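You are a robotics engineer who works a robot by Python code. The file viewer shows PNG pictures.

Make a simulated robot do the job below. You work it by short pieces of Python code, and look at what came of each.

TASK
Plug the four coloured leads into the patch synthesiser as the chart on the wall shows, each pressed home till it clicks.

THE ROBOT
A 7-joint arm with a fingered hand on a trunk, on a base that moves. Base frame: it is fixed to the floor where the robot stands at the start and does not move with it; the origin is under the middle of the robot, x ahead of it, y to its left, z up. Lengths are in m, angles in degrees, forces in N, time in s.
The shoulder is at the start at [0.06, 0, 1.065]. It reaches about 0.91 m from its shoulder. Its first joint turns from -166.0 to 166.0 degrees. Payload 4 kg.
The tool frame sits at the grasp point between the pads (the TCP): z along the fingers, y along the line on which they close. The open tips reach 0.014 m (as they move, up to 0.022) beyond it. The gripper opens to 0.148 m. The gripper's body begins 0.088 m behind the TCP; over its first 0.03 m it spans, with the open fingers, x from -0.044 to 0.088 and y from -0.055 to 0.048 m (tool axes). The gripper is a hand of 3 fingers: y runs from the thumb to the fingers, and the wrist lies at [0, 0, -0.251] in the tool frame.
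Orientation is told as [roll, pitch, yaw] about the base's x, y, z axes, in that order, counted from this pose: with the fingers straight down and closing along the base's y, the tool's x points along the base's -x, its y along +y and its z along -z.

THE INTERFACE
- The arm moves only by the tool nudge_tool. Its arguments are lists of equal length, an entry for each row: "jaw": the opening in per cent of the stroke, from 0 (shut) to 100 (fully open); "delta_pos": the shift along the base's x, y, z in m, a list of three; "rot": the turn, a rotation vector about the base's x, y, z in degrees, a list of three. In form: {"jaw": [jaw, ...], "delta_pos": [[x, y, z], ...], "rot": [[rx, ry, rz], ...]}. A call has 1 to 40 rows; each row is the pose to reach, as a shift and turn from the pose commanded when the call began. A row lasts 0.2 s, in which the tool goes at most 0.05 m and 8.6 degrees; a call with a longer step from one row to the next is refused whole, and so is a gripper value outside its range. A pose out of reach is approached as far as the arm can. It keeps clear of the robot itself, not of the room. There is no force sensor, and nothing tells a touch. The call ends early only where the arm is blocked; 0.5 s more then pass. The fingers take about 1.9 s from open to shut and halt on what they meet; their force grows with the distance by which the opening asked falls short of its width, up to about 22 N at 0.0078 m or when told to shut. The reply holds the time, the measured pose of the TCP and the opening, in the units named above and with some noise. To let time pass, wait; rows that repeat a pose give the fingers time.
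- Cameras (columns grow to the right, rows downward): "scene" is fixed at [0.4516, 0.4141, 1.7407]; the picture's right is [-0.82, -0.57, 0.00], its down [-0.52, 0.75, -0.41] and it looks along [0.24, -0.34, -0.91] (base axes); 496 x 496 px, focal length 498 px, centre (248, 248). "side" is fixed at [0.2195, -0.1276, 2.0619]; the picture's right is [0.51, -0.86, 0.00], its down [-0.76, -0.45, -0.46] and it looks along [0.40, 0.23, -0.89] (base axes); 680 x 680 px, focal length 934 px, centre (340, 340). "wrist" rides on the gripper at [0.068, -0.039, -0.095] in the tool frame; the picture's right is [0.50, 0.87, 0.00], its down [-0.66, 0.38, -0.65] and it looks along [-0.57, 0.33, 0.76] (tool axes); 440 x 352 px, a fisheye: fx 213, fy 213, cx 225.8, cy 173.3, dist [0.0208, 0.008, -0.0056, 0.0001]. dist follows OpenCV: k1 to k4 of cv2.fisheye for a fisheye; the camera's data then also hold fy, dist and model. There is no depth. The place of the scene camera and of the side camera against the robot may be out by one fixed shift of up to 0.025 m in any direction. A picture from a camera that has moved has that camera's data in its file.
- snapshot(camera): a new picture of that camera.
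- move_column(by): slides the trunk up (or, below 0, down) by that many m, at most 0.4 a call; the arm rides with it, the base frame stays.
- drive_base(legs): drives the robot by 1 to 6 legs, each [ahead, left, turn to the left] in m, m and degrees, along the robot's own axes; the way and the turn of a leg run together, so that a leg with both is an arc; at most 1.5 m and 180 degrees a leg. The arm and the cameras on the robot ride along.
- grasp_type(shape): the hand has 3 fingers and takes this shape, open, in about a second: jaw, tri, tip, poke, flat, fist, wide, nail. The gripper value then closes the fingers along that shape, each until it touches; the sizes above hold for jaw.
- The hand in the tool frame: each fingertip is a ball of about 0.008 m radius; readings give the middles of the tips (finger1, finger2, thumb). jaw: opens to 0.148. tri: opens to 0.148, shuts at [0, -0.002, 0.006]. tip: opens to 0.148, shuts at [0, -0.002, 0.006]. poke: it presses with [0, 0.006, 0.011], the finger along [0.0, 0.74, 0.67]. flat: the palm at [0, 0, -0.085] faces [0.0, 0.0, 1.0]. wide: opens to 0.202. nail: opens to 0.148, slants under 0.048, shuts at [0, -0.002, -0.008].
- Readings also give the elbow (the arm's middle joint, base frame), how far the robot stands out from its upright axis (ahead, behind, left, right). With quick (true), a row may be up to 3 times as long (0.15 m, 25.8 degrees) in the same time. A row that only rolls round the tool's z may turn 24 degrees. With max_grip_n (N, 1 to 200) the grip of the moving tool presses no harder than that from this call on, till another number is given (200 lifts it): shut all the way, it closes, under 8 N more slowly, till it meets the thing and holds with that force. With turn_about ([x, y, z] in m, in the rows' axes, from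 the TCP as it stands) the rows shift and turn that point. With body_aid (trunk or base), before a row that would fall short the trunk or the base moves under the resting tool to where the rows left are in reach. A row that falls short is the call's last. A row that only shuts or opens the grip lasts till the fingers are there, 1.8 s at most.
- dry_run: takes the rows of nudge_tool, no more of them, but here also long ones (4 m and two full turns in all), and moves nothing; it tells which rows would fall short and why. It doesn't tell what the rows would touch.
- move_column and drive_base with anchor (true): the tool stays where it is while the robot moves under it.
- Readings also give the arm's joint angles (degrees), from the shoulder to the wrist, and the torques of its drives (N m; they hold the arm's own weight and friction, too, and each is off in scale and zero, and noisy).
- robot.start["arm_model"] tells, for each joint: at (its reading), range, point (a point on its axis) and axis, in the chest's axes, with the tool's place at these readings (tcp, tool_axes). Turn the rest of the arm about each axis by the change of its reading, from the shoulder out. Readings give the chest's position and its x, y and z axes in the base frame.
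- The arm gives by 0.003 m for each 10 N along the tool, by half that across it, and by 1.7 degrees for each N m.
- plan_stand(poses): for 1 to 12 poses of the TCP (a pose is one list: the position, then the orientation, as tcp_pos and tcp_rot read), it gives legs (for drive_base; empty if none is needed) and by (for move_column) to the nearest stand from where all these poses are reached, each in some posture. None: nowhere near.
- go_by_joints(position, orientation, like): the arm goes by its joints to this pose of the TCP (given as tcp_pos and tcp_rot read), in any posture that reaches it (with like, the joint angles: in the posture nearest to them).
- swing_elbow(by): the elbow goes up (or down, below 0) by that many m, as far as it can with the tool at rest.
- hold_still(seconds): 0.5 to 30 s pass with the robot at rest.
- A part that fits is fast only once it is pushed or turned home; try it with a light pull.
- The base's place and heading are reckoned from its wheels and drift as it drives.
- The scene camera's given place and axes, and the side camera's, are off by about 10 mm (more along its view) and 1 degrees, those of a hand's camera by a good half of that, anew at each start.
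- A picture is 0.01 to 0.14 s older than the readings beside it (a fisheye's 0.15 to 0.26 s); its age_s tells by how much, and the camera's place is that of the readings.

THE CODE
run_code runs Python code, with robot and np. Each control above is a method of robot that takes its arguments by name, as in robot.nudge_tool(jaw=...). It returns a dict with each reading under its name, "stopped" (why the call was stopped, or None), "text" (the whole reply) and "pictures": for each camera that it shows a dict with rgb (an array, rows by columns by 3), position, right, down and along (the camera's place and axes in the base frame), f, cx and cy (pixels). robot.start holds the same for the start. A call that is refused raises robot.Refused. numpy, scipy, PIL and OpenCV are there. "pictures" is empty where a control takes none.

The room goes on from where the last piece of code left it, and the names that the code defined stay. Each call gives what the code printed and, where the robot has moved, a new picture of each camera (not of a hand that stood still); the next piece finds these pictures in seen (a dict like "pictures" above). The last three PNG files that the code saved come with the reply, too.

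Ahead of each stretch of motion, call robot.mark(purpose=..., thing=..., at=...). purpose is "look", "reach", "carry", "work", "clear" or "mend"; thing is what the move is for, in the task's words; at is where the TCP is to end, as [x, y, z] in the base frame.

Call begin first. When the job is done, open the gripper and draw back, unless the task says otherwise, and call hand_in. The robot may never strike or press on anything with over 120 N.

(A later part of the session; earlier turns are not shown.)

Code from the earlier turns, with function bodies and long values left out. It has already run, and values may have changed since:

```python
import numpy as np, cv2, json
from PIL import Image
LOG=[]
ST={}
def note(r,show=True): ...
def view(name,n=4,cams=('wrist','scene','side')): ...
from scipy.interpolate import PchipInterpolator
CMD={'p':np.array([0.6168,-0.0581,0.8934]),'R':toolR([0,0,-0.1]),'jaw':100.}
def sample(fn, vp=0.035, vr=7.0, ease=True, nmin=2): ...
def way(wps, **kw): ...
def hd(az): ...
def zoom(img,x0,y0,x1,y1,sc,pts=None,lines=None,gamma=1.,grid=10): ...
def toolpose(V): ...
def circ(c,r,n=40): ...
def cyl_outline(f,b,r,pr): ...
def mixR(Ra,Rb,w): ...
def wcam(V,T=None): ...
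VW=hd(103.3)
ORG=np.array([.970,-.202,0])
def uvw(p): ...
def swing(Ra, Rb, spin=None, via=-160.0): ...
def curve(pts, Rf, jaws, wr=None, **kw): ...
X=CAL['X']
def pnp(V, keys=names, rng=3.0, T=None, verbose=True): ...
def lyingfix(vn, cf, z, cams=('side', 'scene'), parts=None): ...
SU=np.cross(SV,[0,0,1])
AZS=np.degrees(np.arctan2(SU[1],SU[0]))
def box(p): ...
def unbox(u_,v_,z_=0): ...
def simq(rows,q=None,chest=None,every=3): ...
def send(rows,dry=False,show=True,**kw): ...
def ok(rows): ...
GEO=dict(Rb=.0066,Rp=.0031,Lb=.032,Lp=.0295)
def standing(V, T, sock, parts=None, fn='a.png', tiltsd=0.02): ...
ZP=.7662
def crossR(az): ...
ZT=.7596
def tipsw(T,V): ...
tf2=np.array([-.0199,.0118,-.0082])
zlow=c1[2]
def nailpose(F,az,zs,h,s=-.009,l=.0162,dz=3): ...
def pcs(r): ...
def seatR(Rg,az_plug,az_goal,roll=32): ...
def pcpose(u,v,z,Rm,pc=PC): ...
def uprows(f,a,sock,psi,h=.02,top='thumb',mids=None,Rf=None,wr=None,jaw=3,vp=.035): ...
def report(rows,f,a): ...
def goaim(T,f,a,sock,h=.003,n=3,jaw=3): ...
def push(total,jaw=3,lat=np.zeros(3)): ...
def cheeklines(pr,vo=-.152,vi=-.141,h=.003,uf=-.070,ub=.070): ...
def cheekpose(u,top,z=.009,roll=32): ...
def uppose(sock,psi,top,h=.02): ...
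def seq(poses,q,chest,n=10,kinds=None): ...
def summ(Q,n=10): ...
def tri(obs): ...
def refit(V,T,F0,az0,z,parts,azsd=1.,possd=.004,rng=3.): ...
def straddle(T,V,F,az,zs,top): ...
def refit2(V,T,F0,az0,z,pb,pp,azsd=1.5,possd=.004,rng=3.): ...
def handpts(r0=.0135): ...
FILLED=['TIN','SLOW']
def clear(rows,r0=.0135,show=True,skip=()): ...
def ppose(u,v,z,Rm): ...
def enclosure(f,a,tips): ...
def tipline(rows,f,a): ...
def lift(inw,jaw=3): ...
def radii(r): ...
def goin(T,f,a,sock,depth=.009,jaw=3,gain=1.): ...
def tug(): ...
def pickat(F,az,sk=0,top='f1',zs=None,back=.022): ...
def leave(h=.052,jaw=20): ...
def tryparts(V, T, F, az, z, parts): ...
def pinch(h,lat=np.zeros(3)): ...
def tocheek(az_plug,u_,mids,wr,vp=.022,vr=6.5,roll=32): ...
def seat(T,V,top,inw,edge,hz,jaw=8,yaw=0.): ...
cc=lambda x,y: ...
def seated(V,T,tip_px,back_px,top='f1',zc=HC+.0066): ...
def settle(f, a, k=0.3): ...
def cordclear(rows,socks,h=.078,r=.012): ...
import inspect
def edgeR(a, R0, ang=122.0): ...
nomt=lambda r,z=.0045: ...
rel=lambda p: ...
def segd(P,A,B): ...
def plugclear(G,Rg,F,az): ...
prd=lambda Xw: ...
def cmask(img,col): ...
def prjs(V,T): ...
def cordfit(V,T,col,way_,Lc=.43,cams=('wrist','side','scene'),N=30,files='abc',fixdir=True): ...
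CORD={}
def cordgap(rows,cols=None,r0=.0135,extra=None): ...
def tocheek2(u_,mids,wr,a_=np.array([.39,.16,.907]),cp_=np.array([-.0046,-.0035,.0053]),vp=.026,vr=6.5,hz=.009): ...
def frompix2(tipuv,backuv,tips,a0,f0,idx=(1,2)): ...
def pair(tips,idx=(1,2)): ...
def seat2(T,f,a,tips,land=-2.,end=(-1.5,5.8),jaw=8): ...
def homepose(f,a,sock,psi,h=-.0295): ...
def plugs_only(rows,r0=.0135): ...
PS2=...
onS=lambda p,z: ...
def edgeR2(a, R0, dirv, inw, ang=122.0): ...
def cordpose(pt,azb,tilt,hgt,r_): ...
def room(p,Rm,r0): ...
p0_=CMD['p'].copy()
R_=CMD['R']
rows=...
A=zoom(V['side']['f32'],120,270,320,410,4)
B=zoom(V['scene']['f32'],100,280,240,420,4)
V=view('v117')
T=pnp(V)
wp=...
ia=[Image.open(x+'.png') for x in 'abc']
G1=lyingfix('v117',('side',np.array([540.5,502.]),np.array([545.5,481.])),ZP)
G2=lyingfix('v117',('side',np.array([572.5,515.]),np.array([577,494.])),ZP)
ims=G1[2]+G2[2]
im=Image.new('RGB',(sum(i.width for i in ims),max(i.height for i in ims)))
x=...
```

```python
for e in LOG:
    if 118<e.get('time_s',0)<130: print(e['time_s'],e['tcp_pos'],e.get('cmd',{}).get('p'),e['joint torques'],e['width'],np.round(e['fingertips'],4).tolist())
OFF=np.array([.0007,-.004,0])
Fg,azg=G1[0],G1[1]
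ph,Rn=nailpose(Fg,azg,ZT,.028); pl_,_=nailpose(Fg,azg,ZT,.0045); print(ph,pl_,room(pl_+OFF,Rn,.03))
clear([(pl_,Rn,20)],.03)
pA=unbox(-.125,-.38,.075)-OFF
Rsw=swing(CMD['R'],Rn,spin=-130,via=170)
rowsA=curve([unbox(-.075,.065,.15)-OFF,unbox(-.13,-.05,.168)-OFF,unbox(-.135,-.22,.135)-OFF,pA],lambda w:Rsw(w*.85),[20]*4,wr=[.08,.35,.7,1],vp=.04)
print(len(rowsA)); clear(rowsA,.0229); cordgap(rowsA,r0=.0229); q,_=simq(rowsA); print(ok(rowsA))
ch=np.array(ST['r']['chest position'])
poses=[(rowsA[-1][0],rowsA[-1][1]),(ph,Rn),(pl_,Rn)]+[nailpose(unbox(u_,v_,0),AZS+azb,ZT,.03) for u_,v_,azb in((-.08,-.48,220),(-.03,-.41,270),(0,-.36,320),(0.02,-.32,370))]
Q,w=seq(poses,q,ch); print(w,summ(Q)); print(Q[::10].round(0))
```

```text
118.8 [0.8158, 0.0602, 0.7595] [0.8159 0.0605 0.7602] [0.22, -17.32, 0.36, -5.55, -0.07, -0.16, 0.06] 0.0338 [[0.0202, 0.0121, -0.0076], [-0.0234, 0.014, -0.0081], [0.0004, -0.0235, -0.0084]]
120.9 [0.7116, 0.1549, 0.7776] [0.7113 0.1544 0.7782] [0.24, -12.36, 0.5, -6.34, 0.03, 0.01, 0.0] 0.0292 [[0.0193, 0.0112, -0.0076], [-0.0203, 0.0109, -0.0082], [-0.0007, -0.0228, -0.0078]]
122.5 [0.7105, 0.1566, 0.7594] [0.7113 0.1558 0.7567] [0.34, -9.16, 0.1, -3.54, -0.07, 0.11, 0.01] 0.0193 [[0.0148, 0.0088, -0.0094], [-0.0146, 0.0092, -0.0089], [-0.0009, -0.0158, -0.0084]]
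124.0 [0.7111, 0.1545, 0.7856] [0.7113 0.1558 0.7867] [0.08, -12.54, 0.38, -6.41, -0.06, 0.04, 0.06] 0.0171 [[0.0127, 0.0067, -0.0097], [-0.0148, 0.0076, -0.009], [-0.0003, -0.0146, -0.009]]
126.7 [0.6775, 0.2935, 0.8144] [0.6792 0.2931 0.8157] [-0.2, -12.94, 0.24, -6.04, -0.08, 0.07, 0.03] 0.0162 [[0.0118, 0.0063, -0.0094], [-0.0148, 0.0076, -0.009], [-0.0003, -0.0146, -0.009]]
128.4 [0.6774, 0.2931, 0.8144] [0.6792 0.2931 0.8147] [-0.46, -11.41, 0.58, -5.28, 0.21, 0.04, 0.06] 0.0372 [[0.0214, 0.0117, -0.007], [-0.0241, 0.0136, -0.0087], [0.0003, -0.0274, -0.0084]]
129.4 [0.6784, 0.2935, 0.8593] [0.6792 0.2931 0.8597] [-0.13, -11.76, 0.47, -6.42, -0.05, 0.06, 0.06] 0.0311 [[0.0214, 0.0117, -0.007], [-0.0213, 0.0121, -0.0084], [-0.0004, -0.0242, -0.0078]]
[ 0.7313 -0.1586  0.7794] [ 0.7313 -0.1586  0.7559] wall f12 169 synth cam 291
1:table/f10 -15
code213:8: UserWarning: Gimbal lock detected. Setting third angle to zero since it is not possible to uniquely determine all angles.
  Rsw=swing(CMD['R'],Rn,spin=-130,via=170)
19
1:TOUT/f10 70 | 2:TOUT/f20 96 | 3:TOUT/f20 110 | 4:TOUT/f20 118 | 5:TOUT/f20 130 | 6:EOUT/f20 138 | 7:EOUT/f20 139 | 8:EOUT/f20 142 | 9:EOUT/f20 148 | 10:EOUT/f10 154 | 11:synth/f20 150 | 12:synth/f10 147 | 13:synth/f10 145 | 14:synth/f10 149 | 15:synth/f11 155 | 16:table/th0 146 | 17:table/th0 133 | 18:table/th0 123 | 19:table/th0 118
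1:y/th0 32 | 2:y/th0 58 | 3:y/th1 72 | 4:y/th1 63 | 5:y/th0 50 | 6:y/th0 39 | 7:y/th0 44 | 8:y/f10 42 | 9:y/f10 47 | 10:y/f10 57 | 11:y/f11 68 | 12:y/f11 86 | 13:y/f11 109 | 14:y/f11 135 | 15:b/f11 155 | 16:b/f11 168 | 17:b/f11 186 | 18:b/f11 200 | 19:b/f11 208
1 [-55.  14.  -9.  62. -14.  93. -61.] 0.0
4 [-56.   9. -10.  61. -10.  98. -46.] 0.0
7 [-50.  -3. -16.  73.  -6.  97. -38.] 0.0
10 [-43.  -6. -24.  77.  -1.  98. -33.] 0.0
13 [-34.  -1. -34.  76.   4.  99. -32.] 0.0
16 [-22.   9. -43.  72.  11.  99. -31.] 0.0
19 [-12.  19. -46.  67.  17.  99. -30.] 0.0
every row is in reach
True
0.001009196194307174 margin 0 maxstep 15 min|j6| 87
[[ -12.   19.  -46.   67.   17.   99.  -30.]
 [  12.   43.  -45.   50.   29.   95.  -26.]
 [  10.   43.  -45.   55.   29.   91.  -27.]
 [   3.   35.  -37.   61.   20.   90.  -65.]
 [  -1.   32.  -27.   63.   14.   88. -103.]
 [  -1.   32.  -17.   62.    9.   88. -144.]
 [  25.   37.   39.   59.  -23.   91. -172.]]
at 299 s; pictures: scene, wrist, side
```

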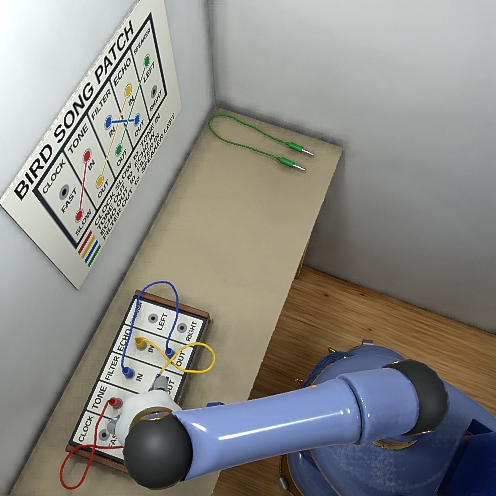

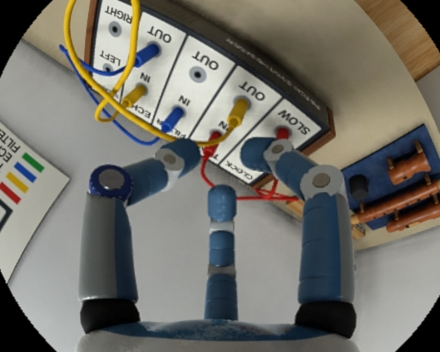

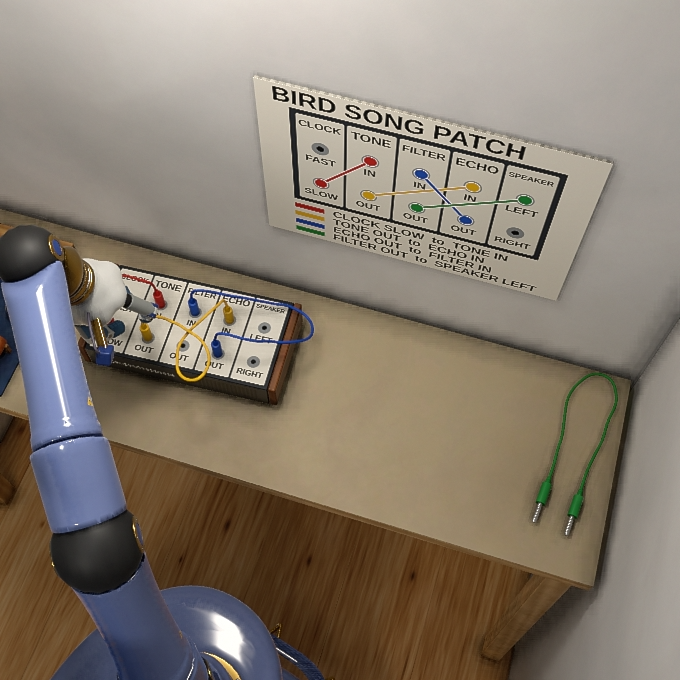

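```python
R0=CMD['R']
rowsA=curve([unbox(-.075,.062,.145)-OFF,unbox(-.13,-.05,.162)-OFF,unbox(-.135,-.24,.125)-OFF,unbox(-.118,-.43,.055)-OFF],lambda w:mixR(R0,Rn,w*.92),[20]*4,wr=[.08,.33,.68,1],vp=.04)
cordgap(rowsA,r0=.0229); print(ok(rowsA))
robot.mark(purpose='reach',thing='green lead',at=[float(v) for v in pl_])
r=send(rowsA); print(r['elbow'])
r=robot.grasp_type(shape='nail'); note(r,False); CMD['jaw']=100; print(r['time_s'],r['fingertips'],r['stopped'])
V=view('v118'); T=(CMD['p']+OFF,toolpose(V)[1]); print(T[0]-toolpose(V)[0])
pr_=wcam(V,T); c_=pr_(Fg)[0].astype(int); print(c_)
zoom(V['wrist']['f32'],max(c_[0]-70,0),max(c_[1]-60,0),c_[0]+70,c_[1]+60,8,gamma=.8,lines=[cyl_outline(g[0],g[0]-.032*hd(g[1]),.0066,pr_) for g in(G1,G2)]).save('a.png')
```

```text
1:y/th0 33 | 2:y/th0 58 | 3:y/th1 67 | 4:y/th0 56 | 5:y/th0 42 | 6:y/th0 38 | 7:y/f10 34 | 8:y/f10 36 | 9:y/f11 44 | 10:y/f11 56 | 11:y/f11 77 | 12:y/f12 99 | 13:y/f12 127 | 14:b/f11 152 | 15:b/f11 168 | 16:b/f12 187 | 17:b/f12 210 | 18:b/cam 220 | 19:b/cam 225
every row is in reach
True
t 303.1 err mm [-1.1 -0.8  0.5] deg [0.1 0.1 0. ] w 0.0304 tips [[19.2, 10.8, 6.1], [-19.0, 11.9, 5.7], [0.2, -23.2, 4.8]] 
  q [-7.1, 25.3, -47.2, 62.7, 17.5, 97.6, -25.7] tau [0.02, -12.94, -1.91, -5.78, -0.03, 0.0, 0.01]
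[0.4241, 0.1276, 1.034]
304.0 [[0.0703, 0.0405, 0.0059], [-0.0683, 0.04, 0.0063], [0.0001, -0.0802, 0.0065]] None
[ 0.0012 -0.0034  0.0011]
[212 191]
at 304 s; pictures: scene, wrist, side, a.png
```

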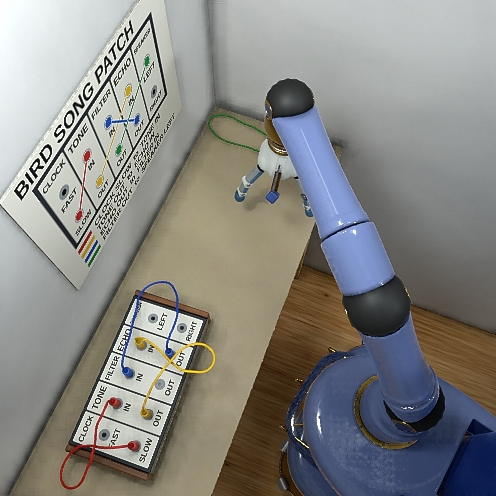

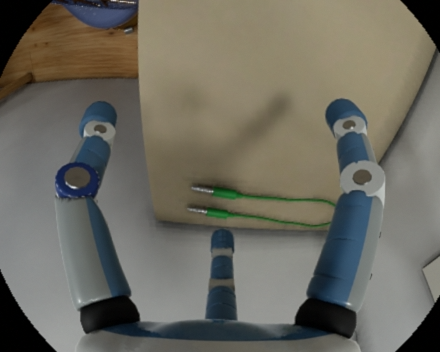

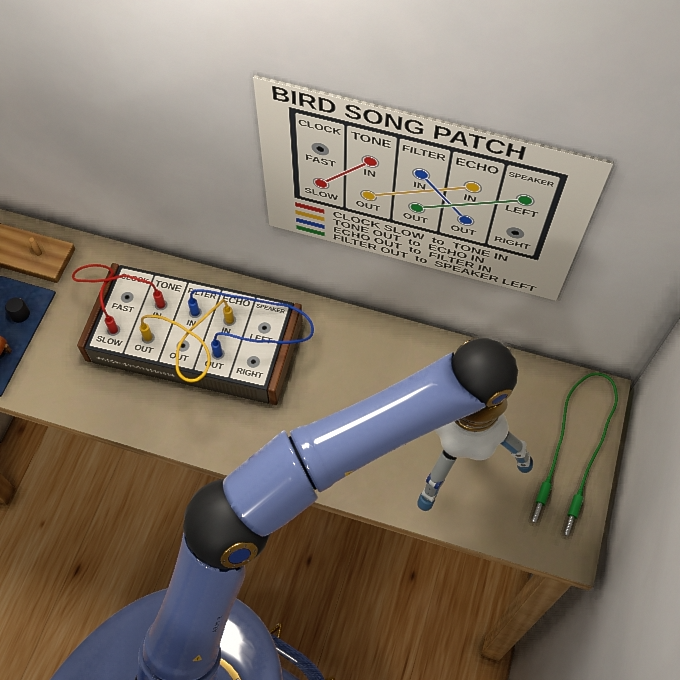

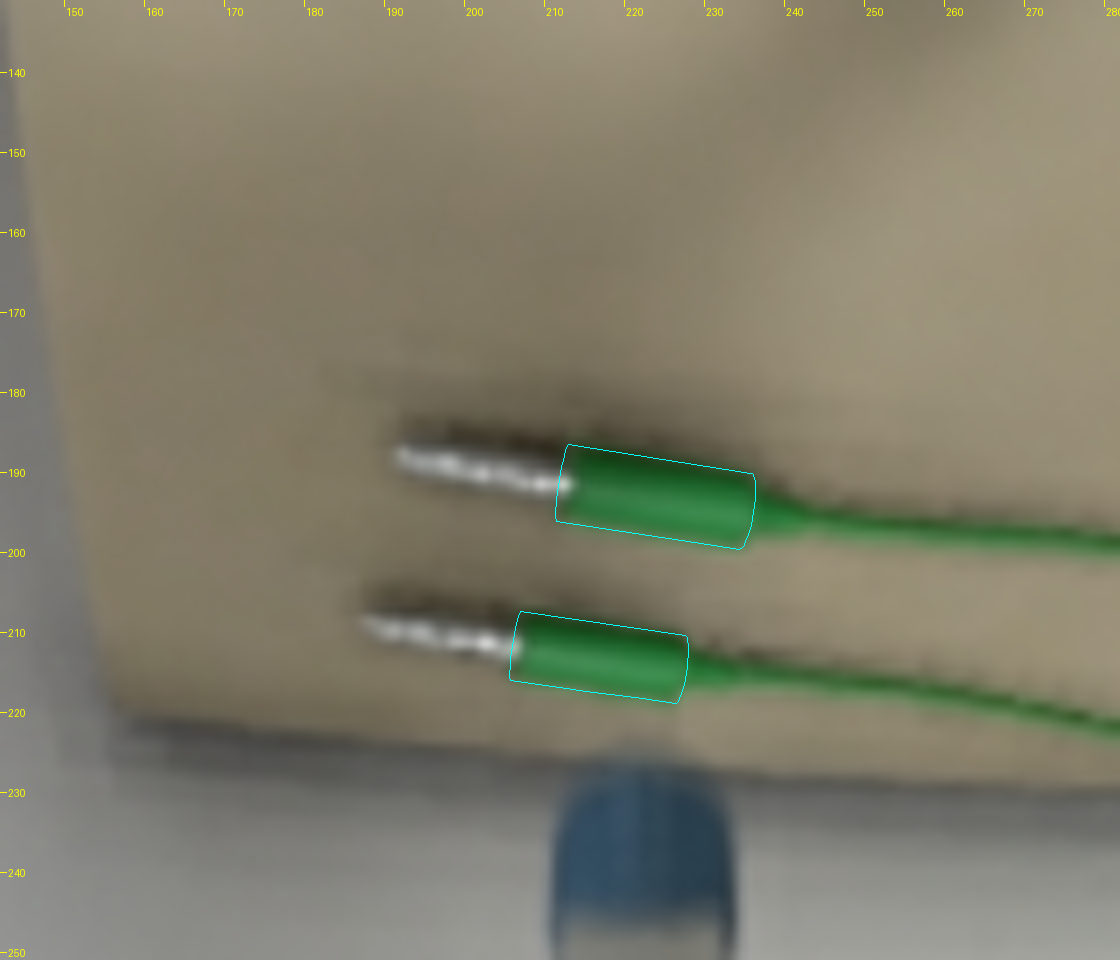

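```python
import inspect
V=view('g_start')
from PIL import Image
for c in ['scene','side','wrist']:
    im=V[c]['f32'] if 'f32' in V[c] else V[c]['rgb']
    im=np.clip(im,0,255).astype(np.uint8)
    Image.fromarray(im).resize((im.shape[1]*2,im.shape[0]*2),Image.LANCZOS).save(f'/tmp/{c}.png')
print(ph,Rn,pl_,Fg,azg)
```

```text
[ 0.7313 -0.1586  0.7794] [[ 0.3248  0.9458  0.    ]
 [ 0.9458 -0.3248  0.    ]
 [ 0.      0.     -1.    ]] [ 0.7313 -0.1586  0.7559] [ 0.7255 -0.1705  0.7661] -171.95342033264015
at 304 s; pictures: scene.png, side.png, wrist.png
```

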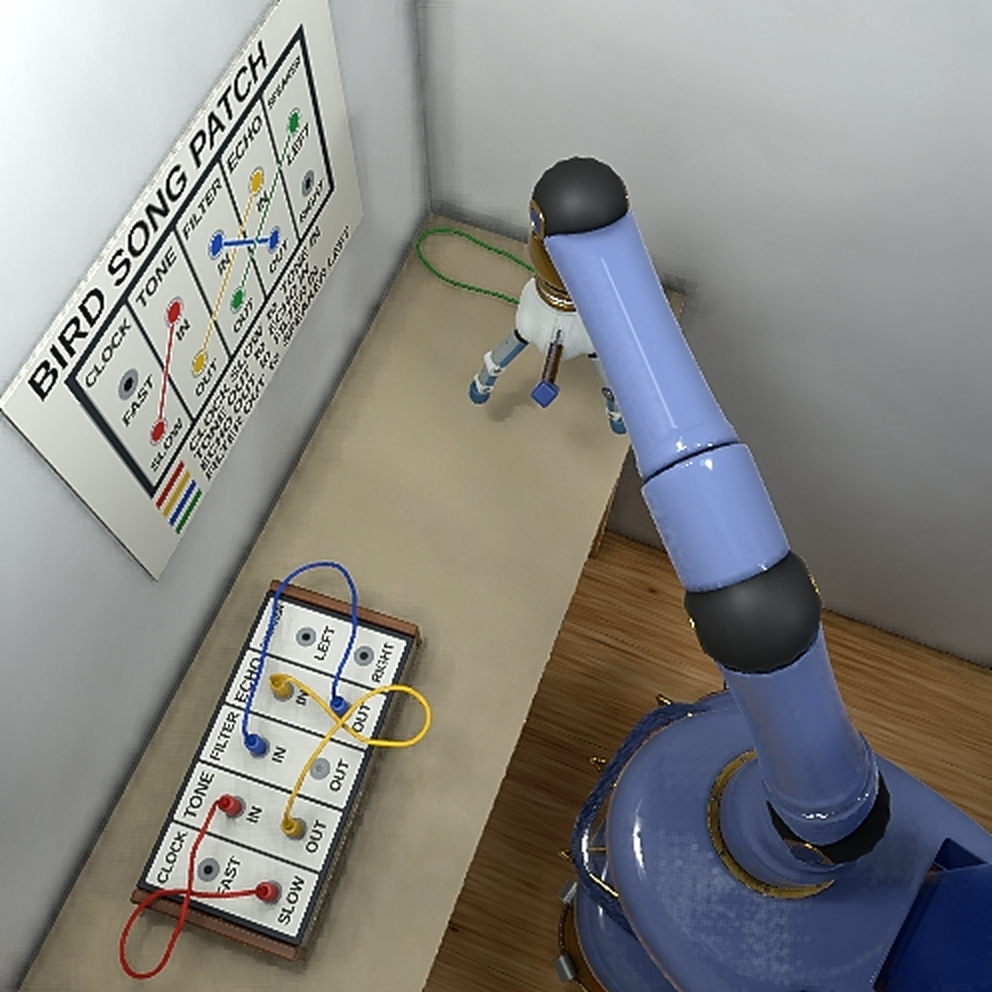

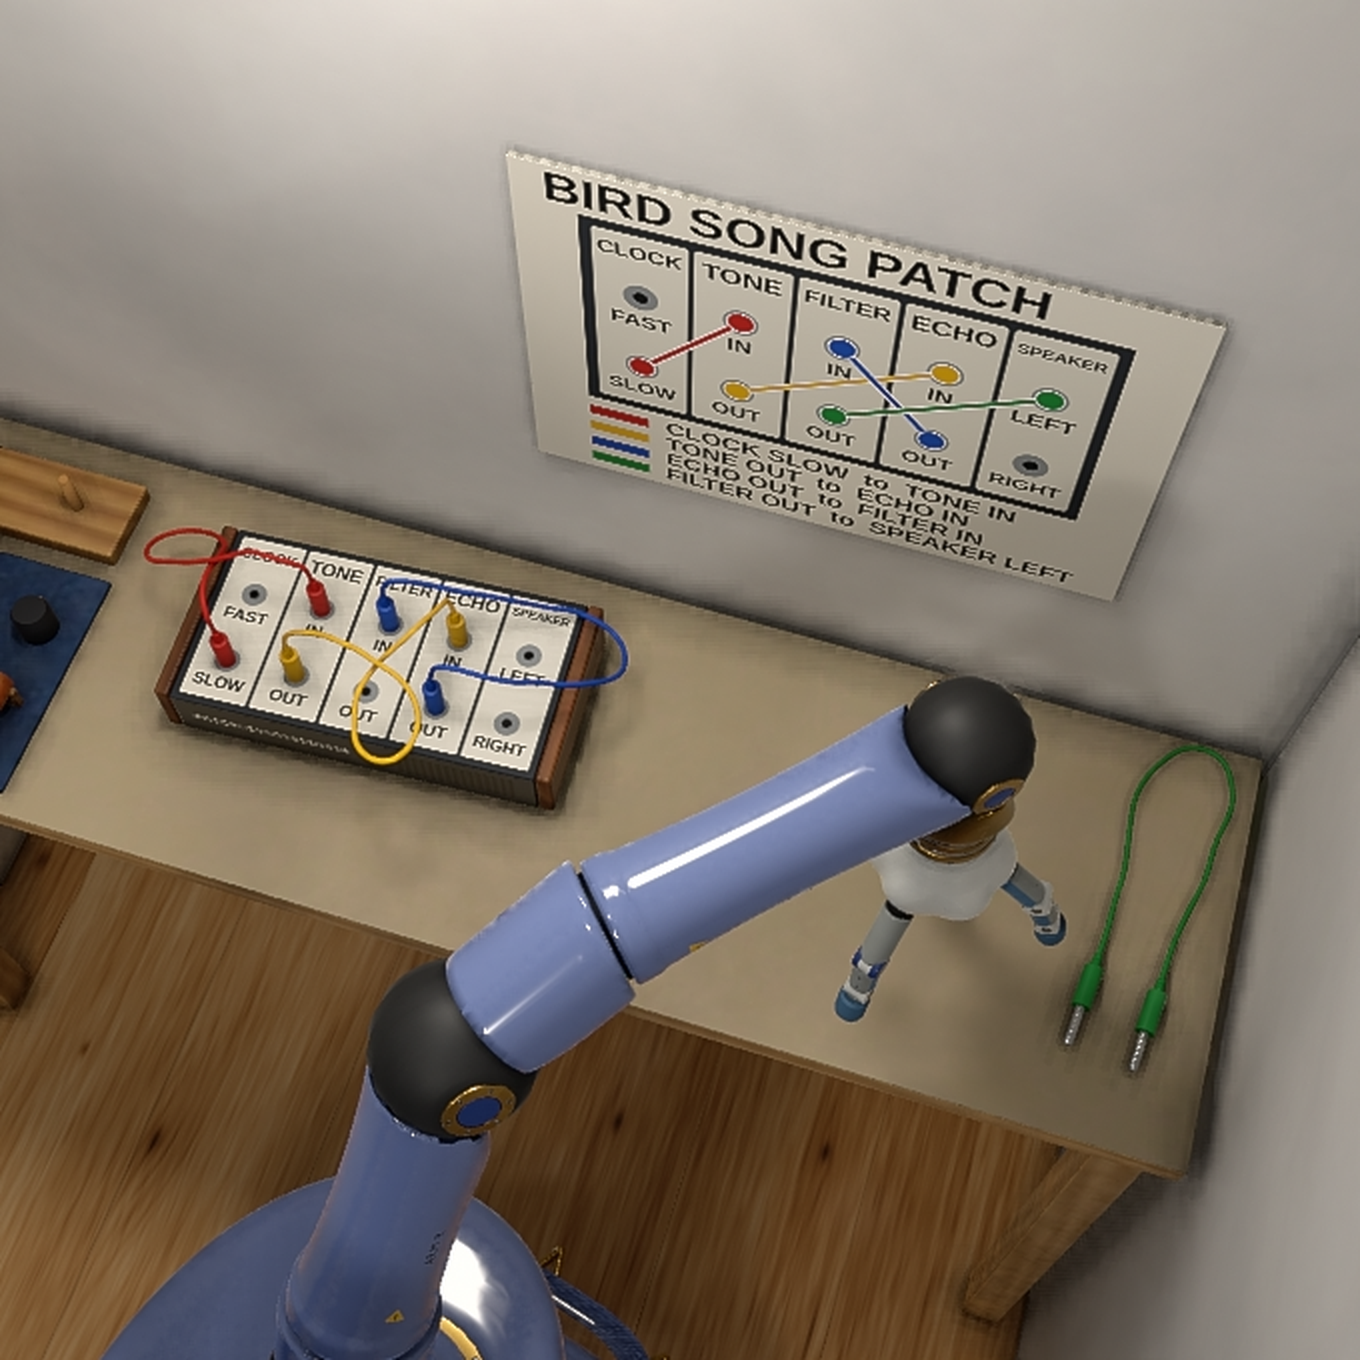

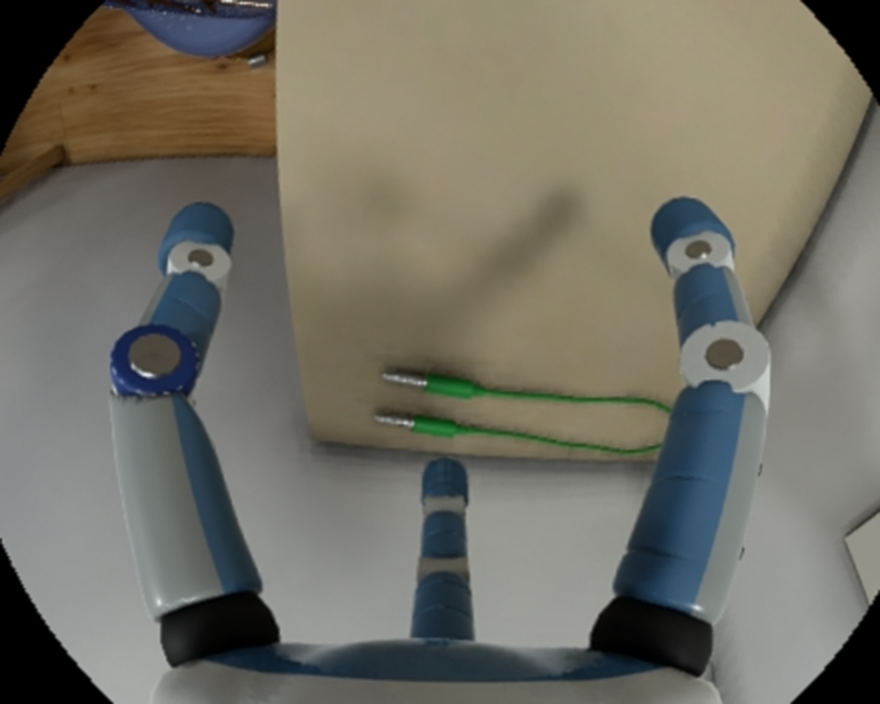

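```python
print(box(CMD['p']+OFF), box(ph+OFF))
mid=CMD['p']*.35+ph*.65; mid[2]=ph[2]+.035
rows=way([(mid,mixR(CMD['R'],Rn,.8),35),(ph,Rn,20)])
print(len(rows)); clear(rows,r0=.03); simq(rows); print(ok(rows))
for p,_,j in rows: print((box(p+OFF)*1000).round(0),round(j))
```

```text
[-0.118 -0.43   0.055] [-0.1145 -0.5475 -0.0347]
11
1:table/f10 98 | 2:table/th0 96 | 3:table/th0 92 | 4:table/th0 86 | 5:table/th0 78 | 6:table/th0 69 | 7:table/th0 58 | 8:table/th0 47 | 9:table/th0 31 | 10:table/th0 16 | 11:table/f10 9
1 [ -7.  26. -47.  62.  18.  97. -25.] 0.0
4 [ -4.  28. -47.  61.  20.  97. -24.] 0.0
7 [  3.  34. -47.  58.  24.  96. -25.] 0.0
10 [ 11.  42. -45.  52.  28.  95. -26.] 0.0
11 [ 12.  43. -44.  50.  29.  95. -26.] 0.0
every row is in reach
True
[-118. -430.   55.] 97
[-118. -432.   53.] 90
[-118. -438.   49.] 81
[-117. -447.   43.] 73
[-117. -459.   35.] 64
[-117. -472.   26.] 55
[-116. -487.   15.] 46
[-116. -502.    3.] 37
[-115. -522.  -12.] 29
[-115. -539.  -28.] 23
[-115. -548.  -35.] 20
at 304 s; pictures: scene, wrist, side
```

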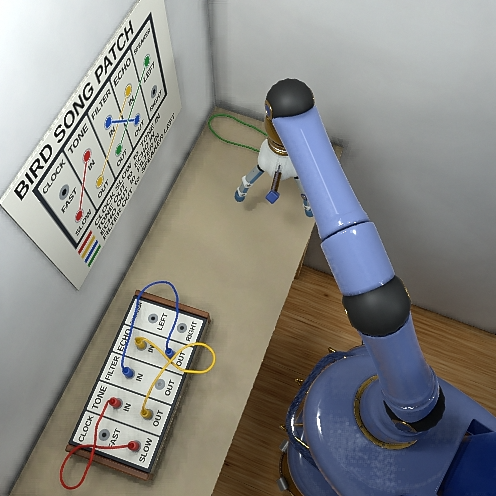

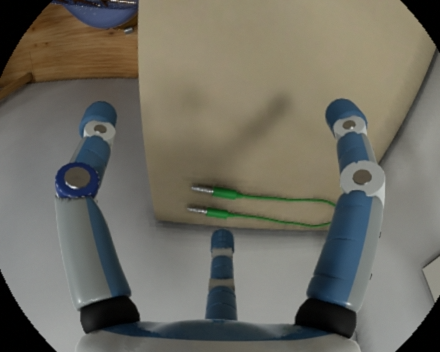

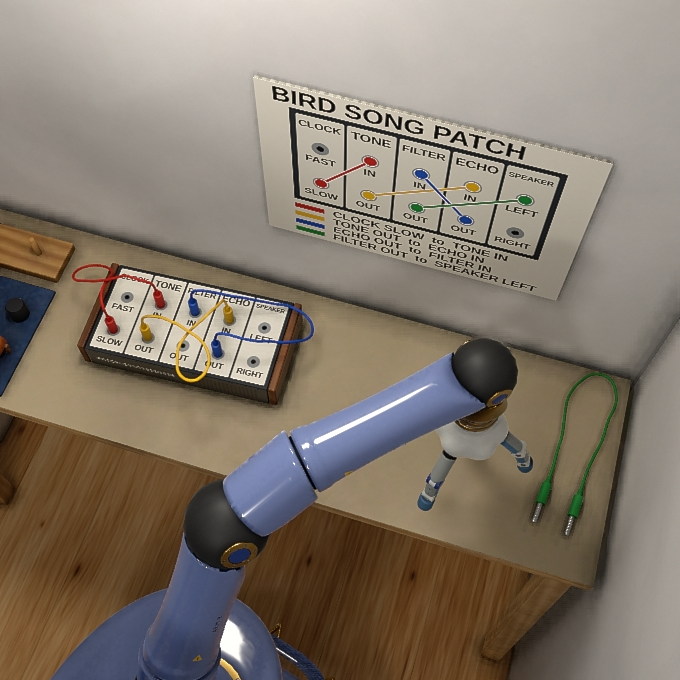

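```python
P_,lab_=handpts(.03); W_=ph+OFF+P_[:,:3]@Rn.T; d_=(W_-ORG)@VW-P_[:,3]; print('side gap',lab_[d_.argmin()],d_.min())
robot.mark(purpose='reach',thing='green lead',at=[float(v) for v in pl_])
r=send(rows)
V=view('g1_hover'); T=(CMD['p']+OFF,toolpose(V)[1])
pr=wcam(V,T)
im=zoom(V['wrist']['f32'],120,70,320,250,5,lines=[cyl_outline(Fg,Fg-.032*hd(azg),GEO['Rb'],pr),cyl_outline(Fg+.0295*hd(azg),Fg,.0032,pr)]+[circ(np.array(t),.008) for t in V['r']['fingertips']]); im.save('a.png')
tw=tipsw(T,V); print([(round((t-Fg)@hd(azg),4),round((t-Fg)@hd(azg+90),4),round(t[2]-ZT,4)) for t in tw])
```

```text
side gap f22 0.02487837540980197
t 306.7 err mm [-2.2 -0.2  1. ] deg [-0.   0.2 -0. ] w 0.0313 tips [[19.7, 10.5, -7.4], [-20.6, 10.8, -8.0], [0.4, -23.6, -8.5]] 
  q [12.5, 42.6, -43.4, 50.9, 27.6, 94.9, -26.0] tau [-0.22, -17.11, -2.92, -5.33, 0.04, -0.07, 0.06]
[(np.float64(-0.0258), np.float64(-0.0197), np.float64(0.0271)), (np.float64(-0.0078), np.float64(0.0164), np.float64(0.0278)), (np.float64(0.0133), np.float64(-0.018), np.float64(0.0284))]
at 307 s; pictures: scene, wrist, side, a.png
```

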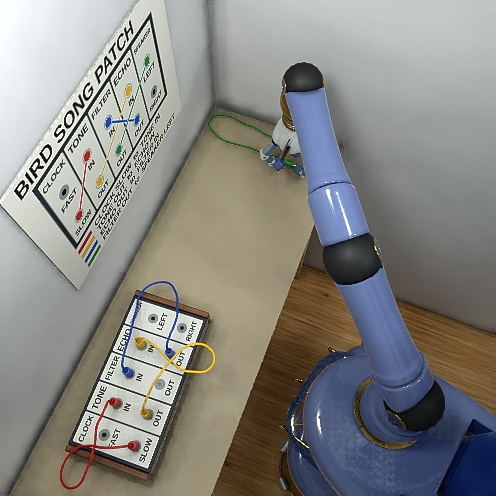

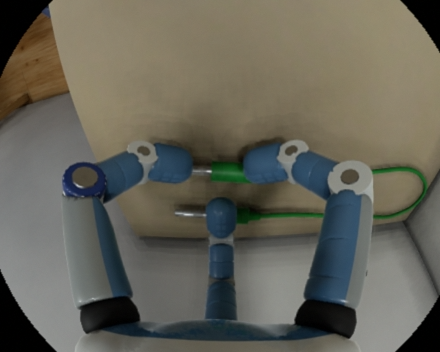

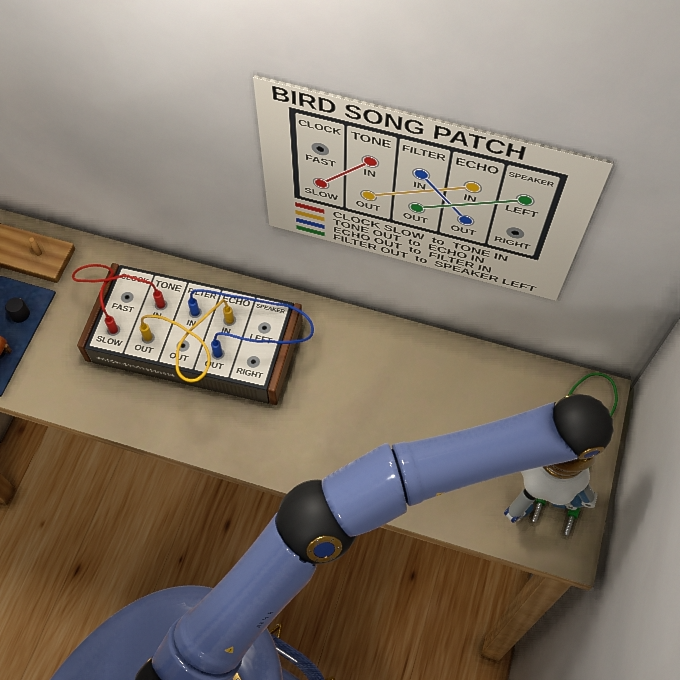

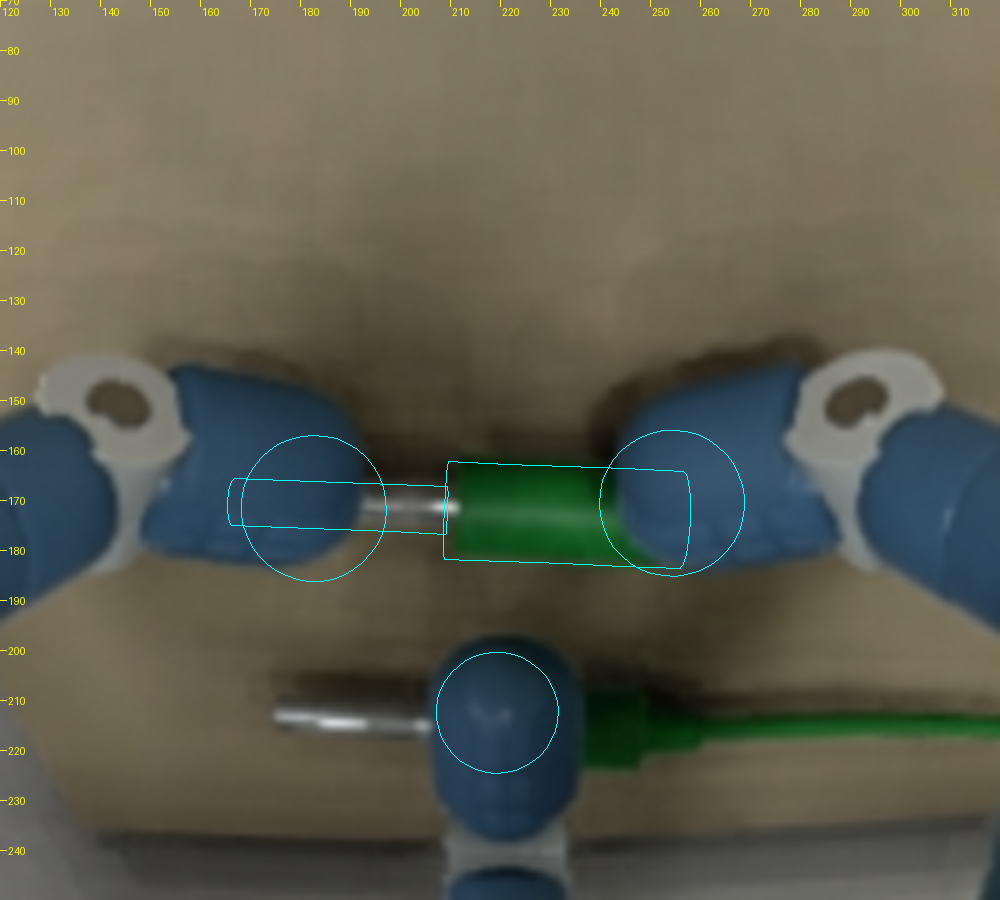

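```python
b=CMD['p']-.0022*hd(azg); b[2]=zlow
rows=[(b+[0,0,z],Rn,20) for z in(.018,.009,.003,0)]
r=send(rows)
V=view('g1_low',cams=('wrist',)); zoom(V['wrist']['f32'],120,70,320,250,5).save('a.png')
```

```text
t 308.0 err mm [-0.5  0.2  2.3] deg [-0.2  0.2 -0. ] w 0.0304 tips [[19.3, 11.5, -8.9], [-19.0, 11.3, -9.8], [0.3, -21.5, -8.3]] 
  q [10.5, 43.4, -45.4, 54.7, 29.1, 91.5, -27.1] tau [0.34, -14.8, -2.37, -4.26, -0.06, -0.02, 0.05]
at 308 s; pictures: scene, wrist, side, a.png
```

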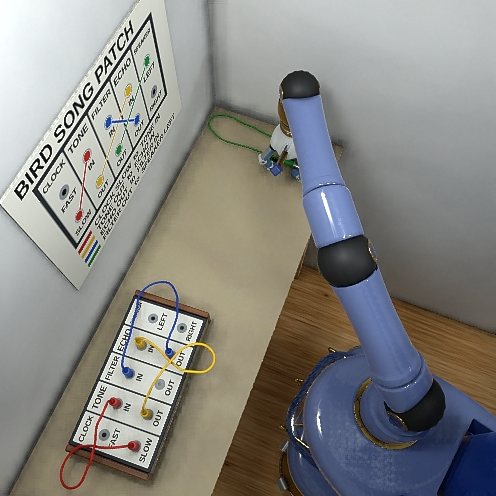

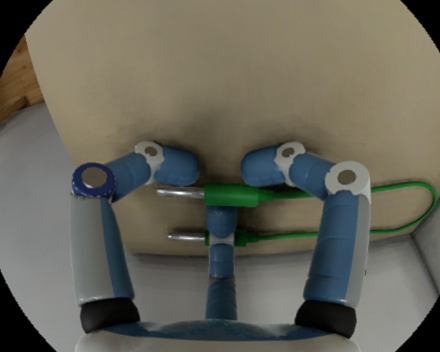

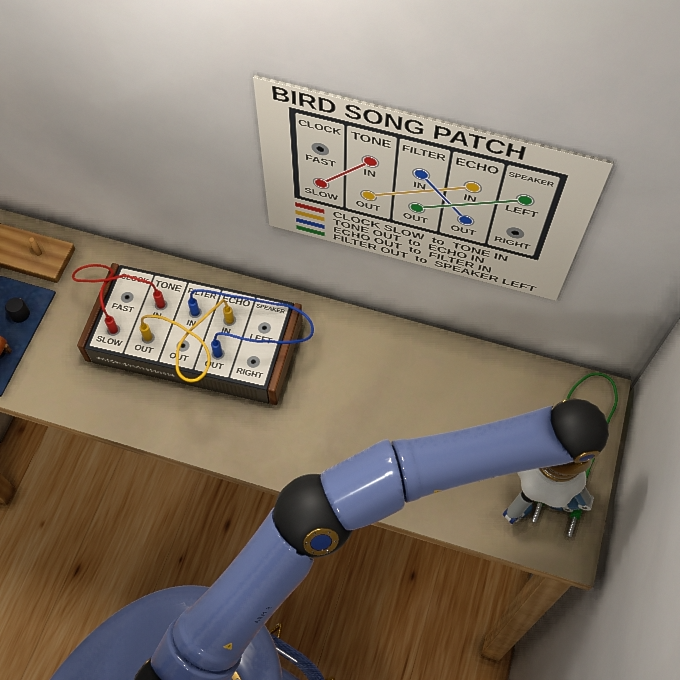

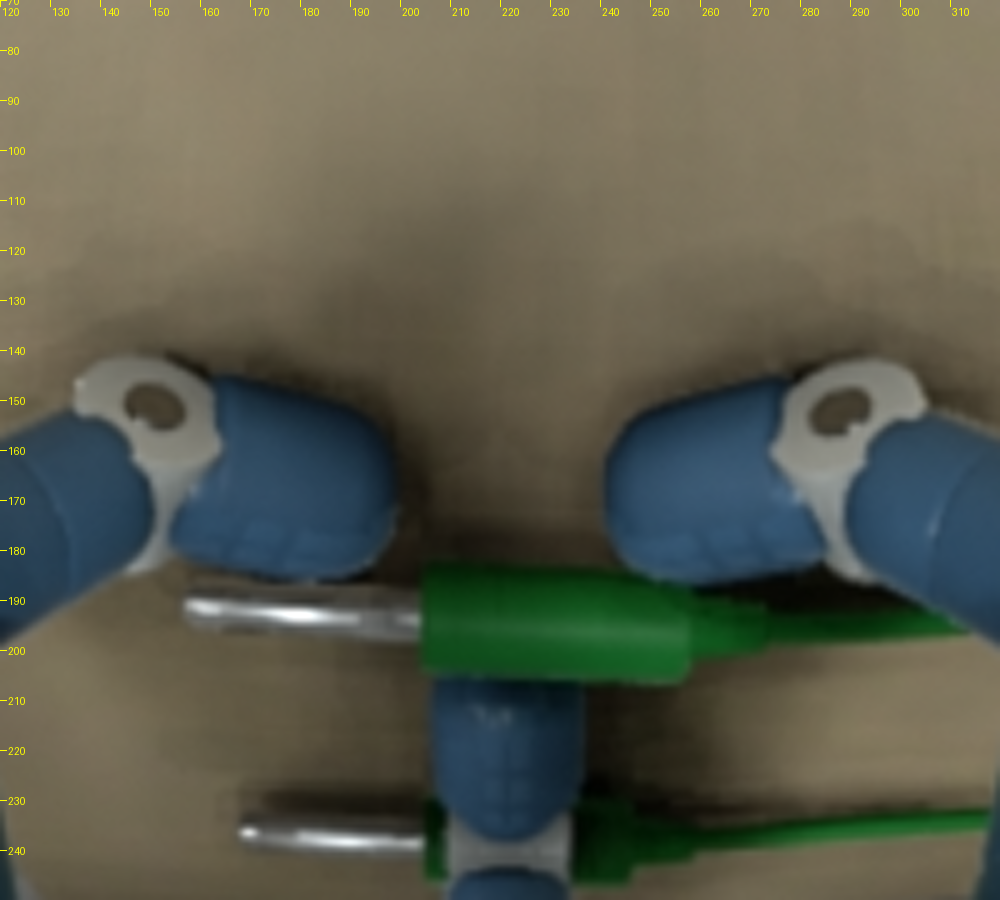

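```python
b=CMD['p'].copy()
r=send([(b,Rn,0)],max_grip_n=5)
print(radii(r))
robot.mark(purpose='carry',thing='green lead',at=[float(v) for v in nailpose(unbox(0,-.36,0),AZS+320,ZT,.008)[0]])
r=send([(b+[0,0,z],Rn,0) for z in(.003,.007,.014,.022,.030)])
V=view('g1_up'); zoom(V['wrist']['f32'],120,70,320,250,5).save('a.png'); print(radii(r))
```

```text
t 308.7 err mm [-1.6 -0.8  3.4] deg [-0.2  0.1 -0. ] w 0.0182 tips [[14.0, 8.0, -8.2], [-15.4, 9.0, -8.3], [-0.3, -16.5, -8.4]] 
  q [10.5, 43.4, -45.4, 54.6, 29.1, 91.6, -27.1] tau [0.45, -14.05, -2.19, -3.6, -0.02, 0.17, 0.07]
[0.0161 0.0178 0.0165]
t 310.2 err mm [-1.2 -1.   0.7] deg [-0.   0.2 -0. ] w 0.0174 tips [[13.2, 6.9, -8.9], [-15.2, 7.1, -9.4], [-0.3, -16.6, -8.7]] 
  q [12.8, 43.7, -44.8, 48.0, 29.1, 96.9, -25.8] tau [-0.31, -17.9, -2.93, -5.14, -0.06, -0.06, 0.02]
[0.0149 0.0168 0.0166]
at 310 s; pictures: scene, wrist, side, a.png
```

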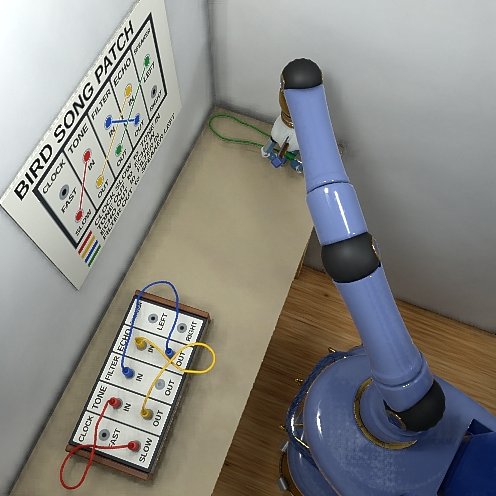

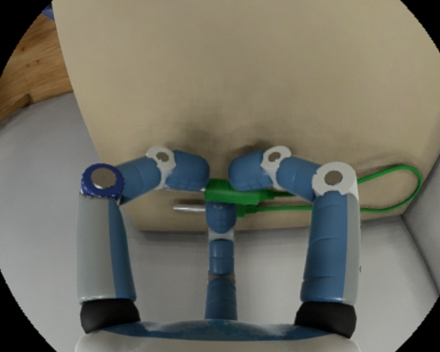

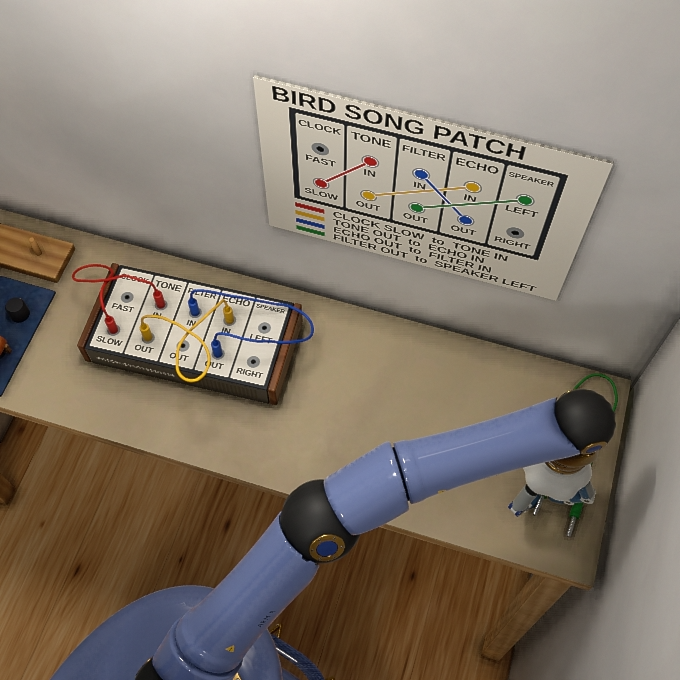

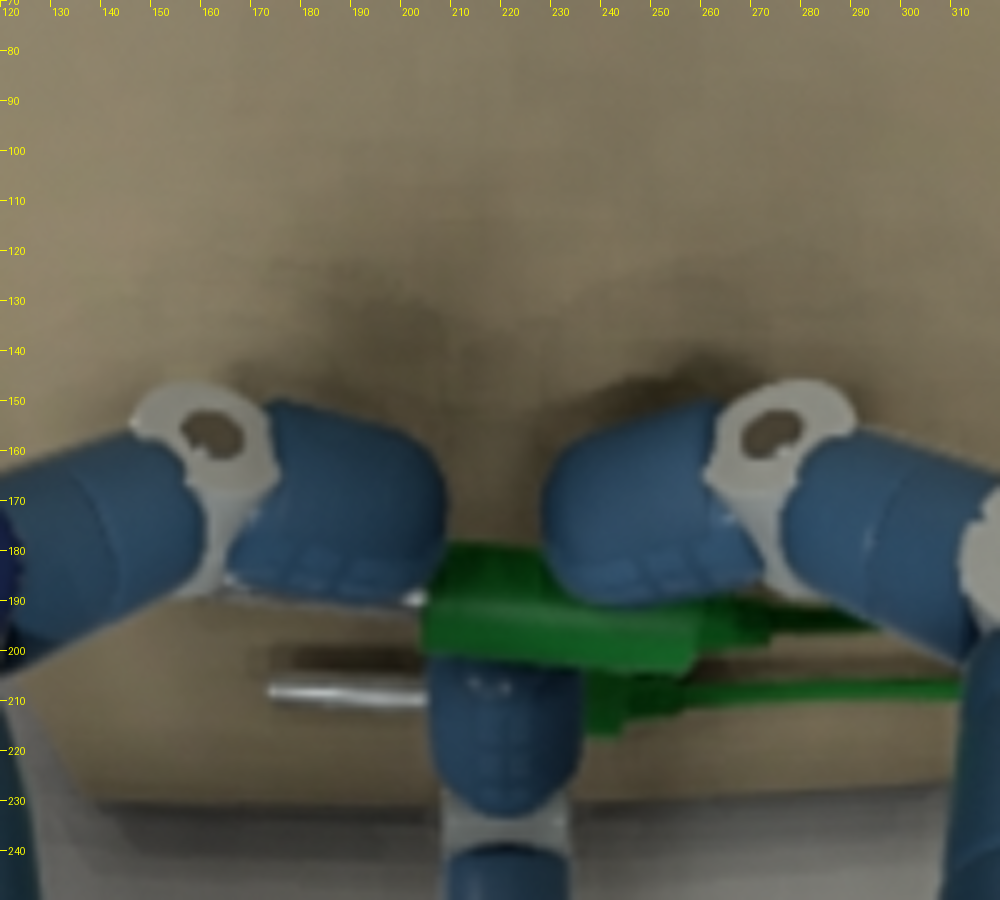

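```python
def nailpath(wps,vp=.028,vr=7.5):
    # wps: (u,v,box azimuth,height); the first one is the present place
    W=np.array(wps,float); d=np.r_[0,np.cumsum(np.maximum(np.linalg.norm(np.diff(W[:,[0,1,3]],axis=0),axis=1)/vp,np.abs(np.diff(W[:,2]))/vr))]; d/=d[-1]
    fp=PchipInterpolator(d,W)
    def at(x):
        u_,v_,az,h=fp(min(x,1)); return nailpose(unbox(u_,v_,0),AZS+az,ZT,h)
    e=CMD['p']-at(0)[0]
    return sample(lambda x:(at(x)[0]+e*(1-x),at(x)[1],CMD['jaw']),vp=vp,vr=vr)
b0=box(Fg); az0=(azg-AZS)%360; h0=CMD['p'][2]+.0082-ZT
print(b0,az0,h0)
rows=nailpath([(b0[0],b0[1],az0,h0),(-.085,-.485,215,h0),(-.035,-.41,272,h0-.004)])
print(len(rows)); clear(rows,r0=.017); simq(rows); print(ok(rows))
for p,Rm,_ in rows[:8]:
    W_=p+OFF+P_[:,:3]@Rm.T; d_=(W_-ORG)@VW-P_[:,3]; print(lab_[d_.argmin()],round(d_.min(),3),end='; ')
```

```text
[-0.123  -0.5532 -0.048 ] 171.34304334758917 0.0353
16
1:table/f10 16 | 2:table/f10 16 | 3:table/f10 16 | 4:table/f10 16 | 5:table/f10 16 | 6:table/f10 16 | 7:table/f10 16 | 8:table/f10 16 | 9:table/f10 16 | 10:table/f10 15 | 11:table/f10 15 | 12:table/f10 14 | 13:table/f10 14 | 14:table/f10 13 | 15:table/f10 12 | 16:table/f10 12
1 [ 12.  43. -44.  49.  29.  96. -28.] 0.0
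4 [  7.  39. -42.  56.  25.  93. -44.] 0.0
7 [  3.  35. -38.  60.  21.  91. -60.] 0.0
10 [  1.  33. -34.  63.  18.  89. -76.] 0.0
13 [ -0.  31. -29.  65.  15.  88. -93.] 0.0
16 [  -1.   31.  -26.   65.   13.   87. -105.] 0.0
every row is in reach
True
f22 0.029; f22 0.039; f22 0.053; f22 0.067; f22 0.082; f22 0.097; f22 0.112; f22 0.127;
at 310 s; pictures: scene, wrist, side
```

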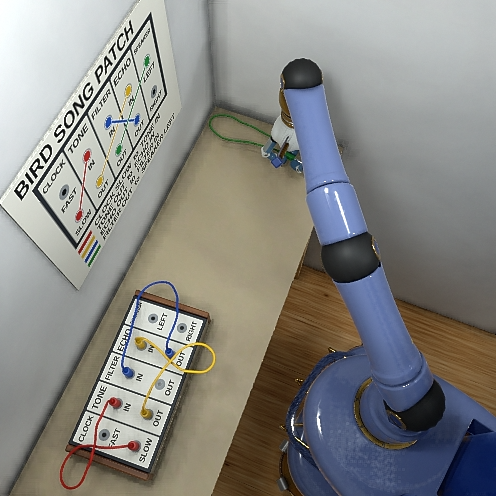

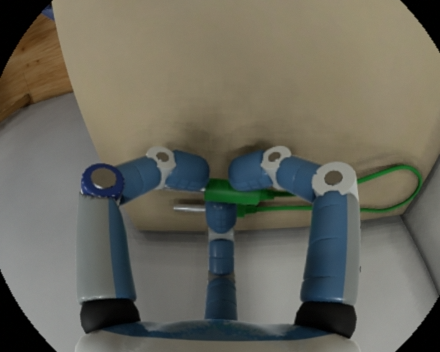

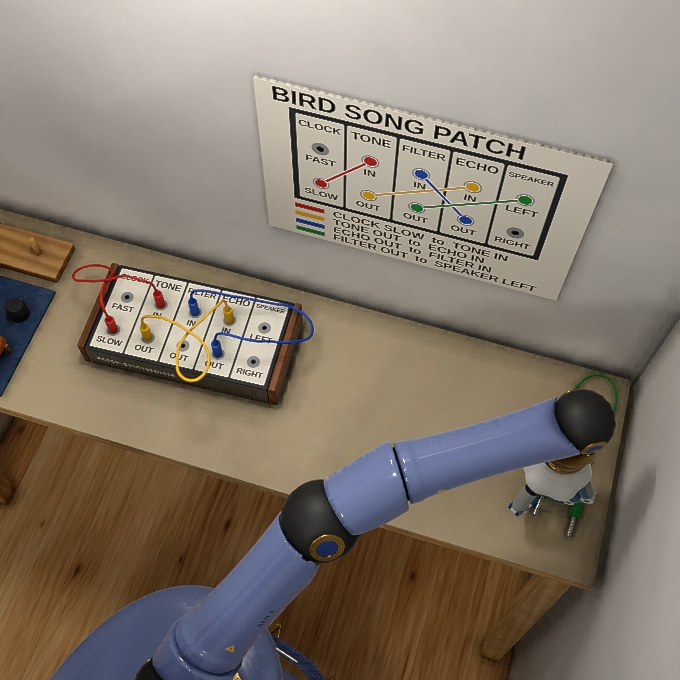

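```python
r=send(rows)
V=view('g1_c1'); zoom(V['side']['f32'],260,300,640,600,3,grid=20).save('a.png'); zoom(V['scene']['f32'],130,90,360,330,4,grid=20).save('b.png'); print(radii(r))
```

```text
t 313.6 err mm [-0.5 -1.6  2.4] deg [0.  0.  0.1] w 0.0167 tips [[13.2, 6.9, -8.9], [-15.2, 7.1, -9.4], [-0.3, -16.6, -8.7]] 
  q [-0.2, 30.4, -25.1, 64.9, 12.4, 87.1, -104.3] tau [0.18, -15.85, -1.61, -5.95, -0.03, -0.06, 0.04]
[0.0149 0.0168 0.0166]
at 314 s; pictures: scene, wrist, side, a.png, b.png
```

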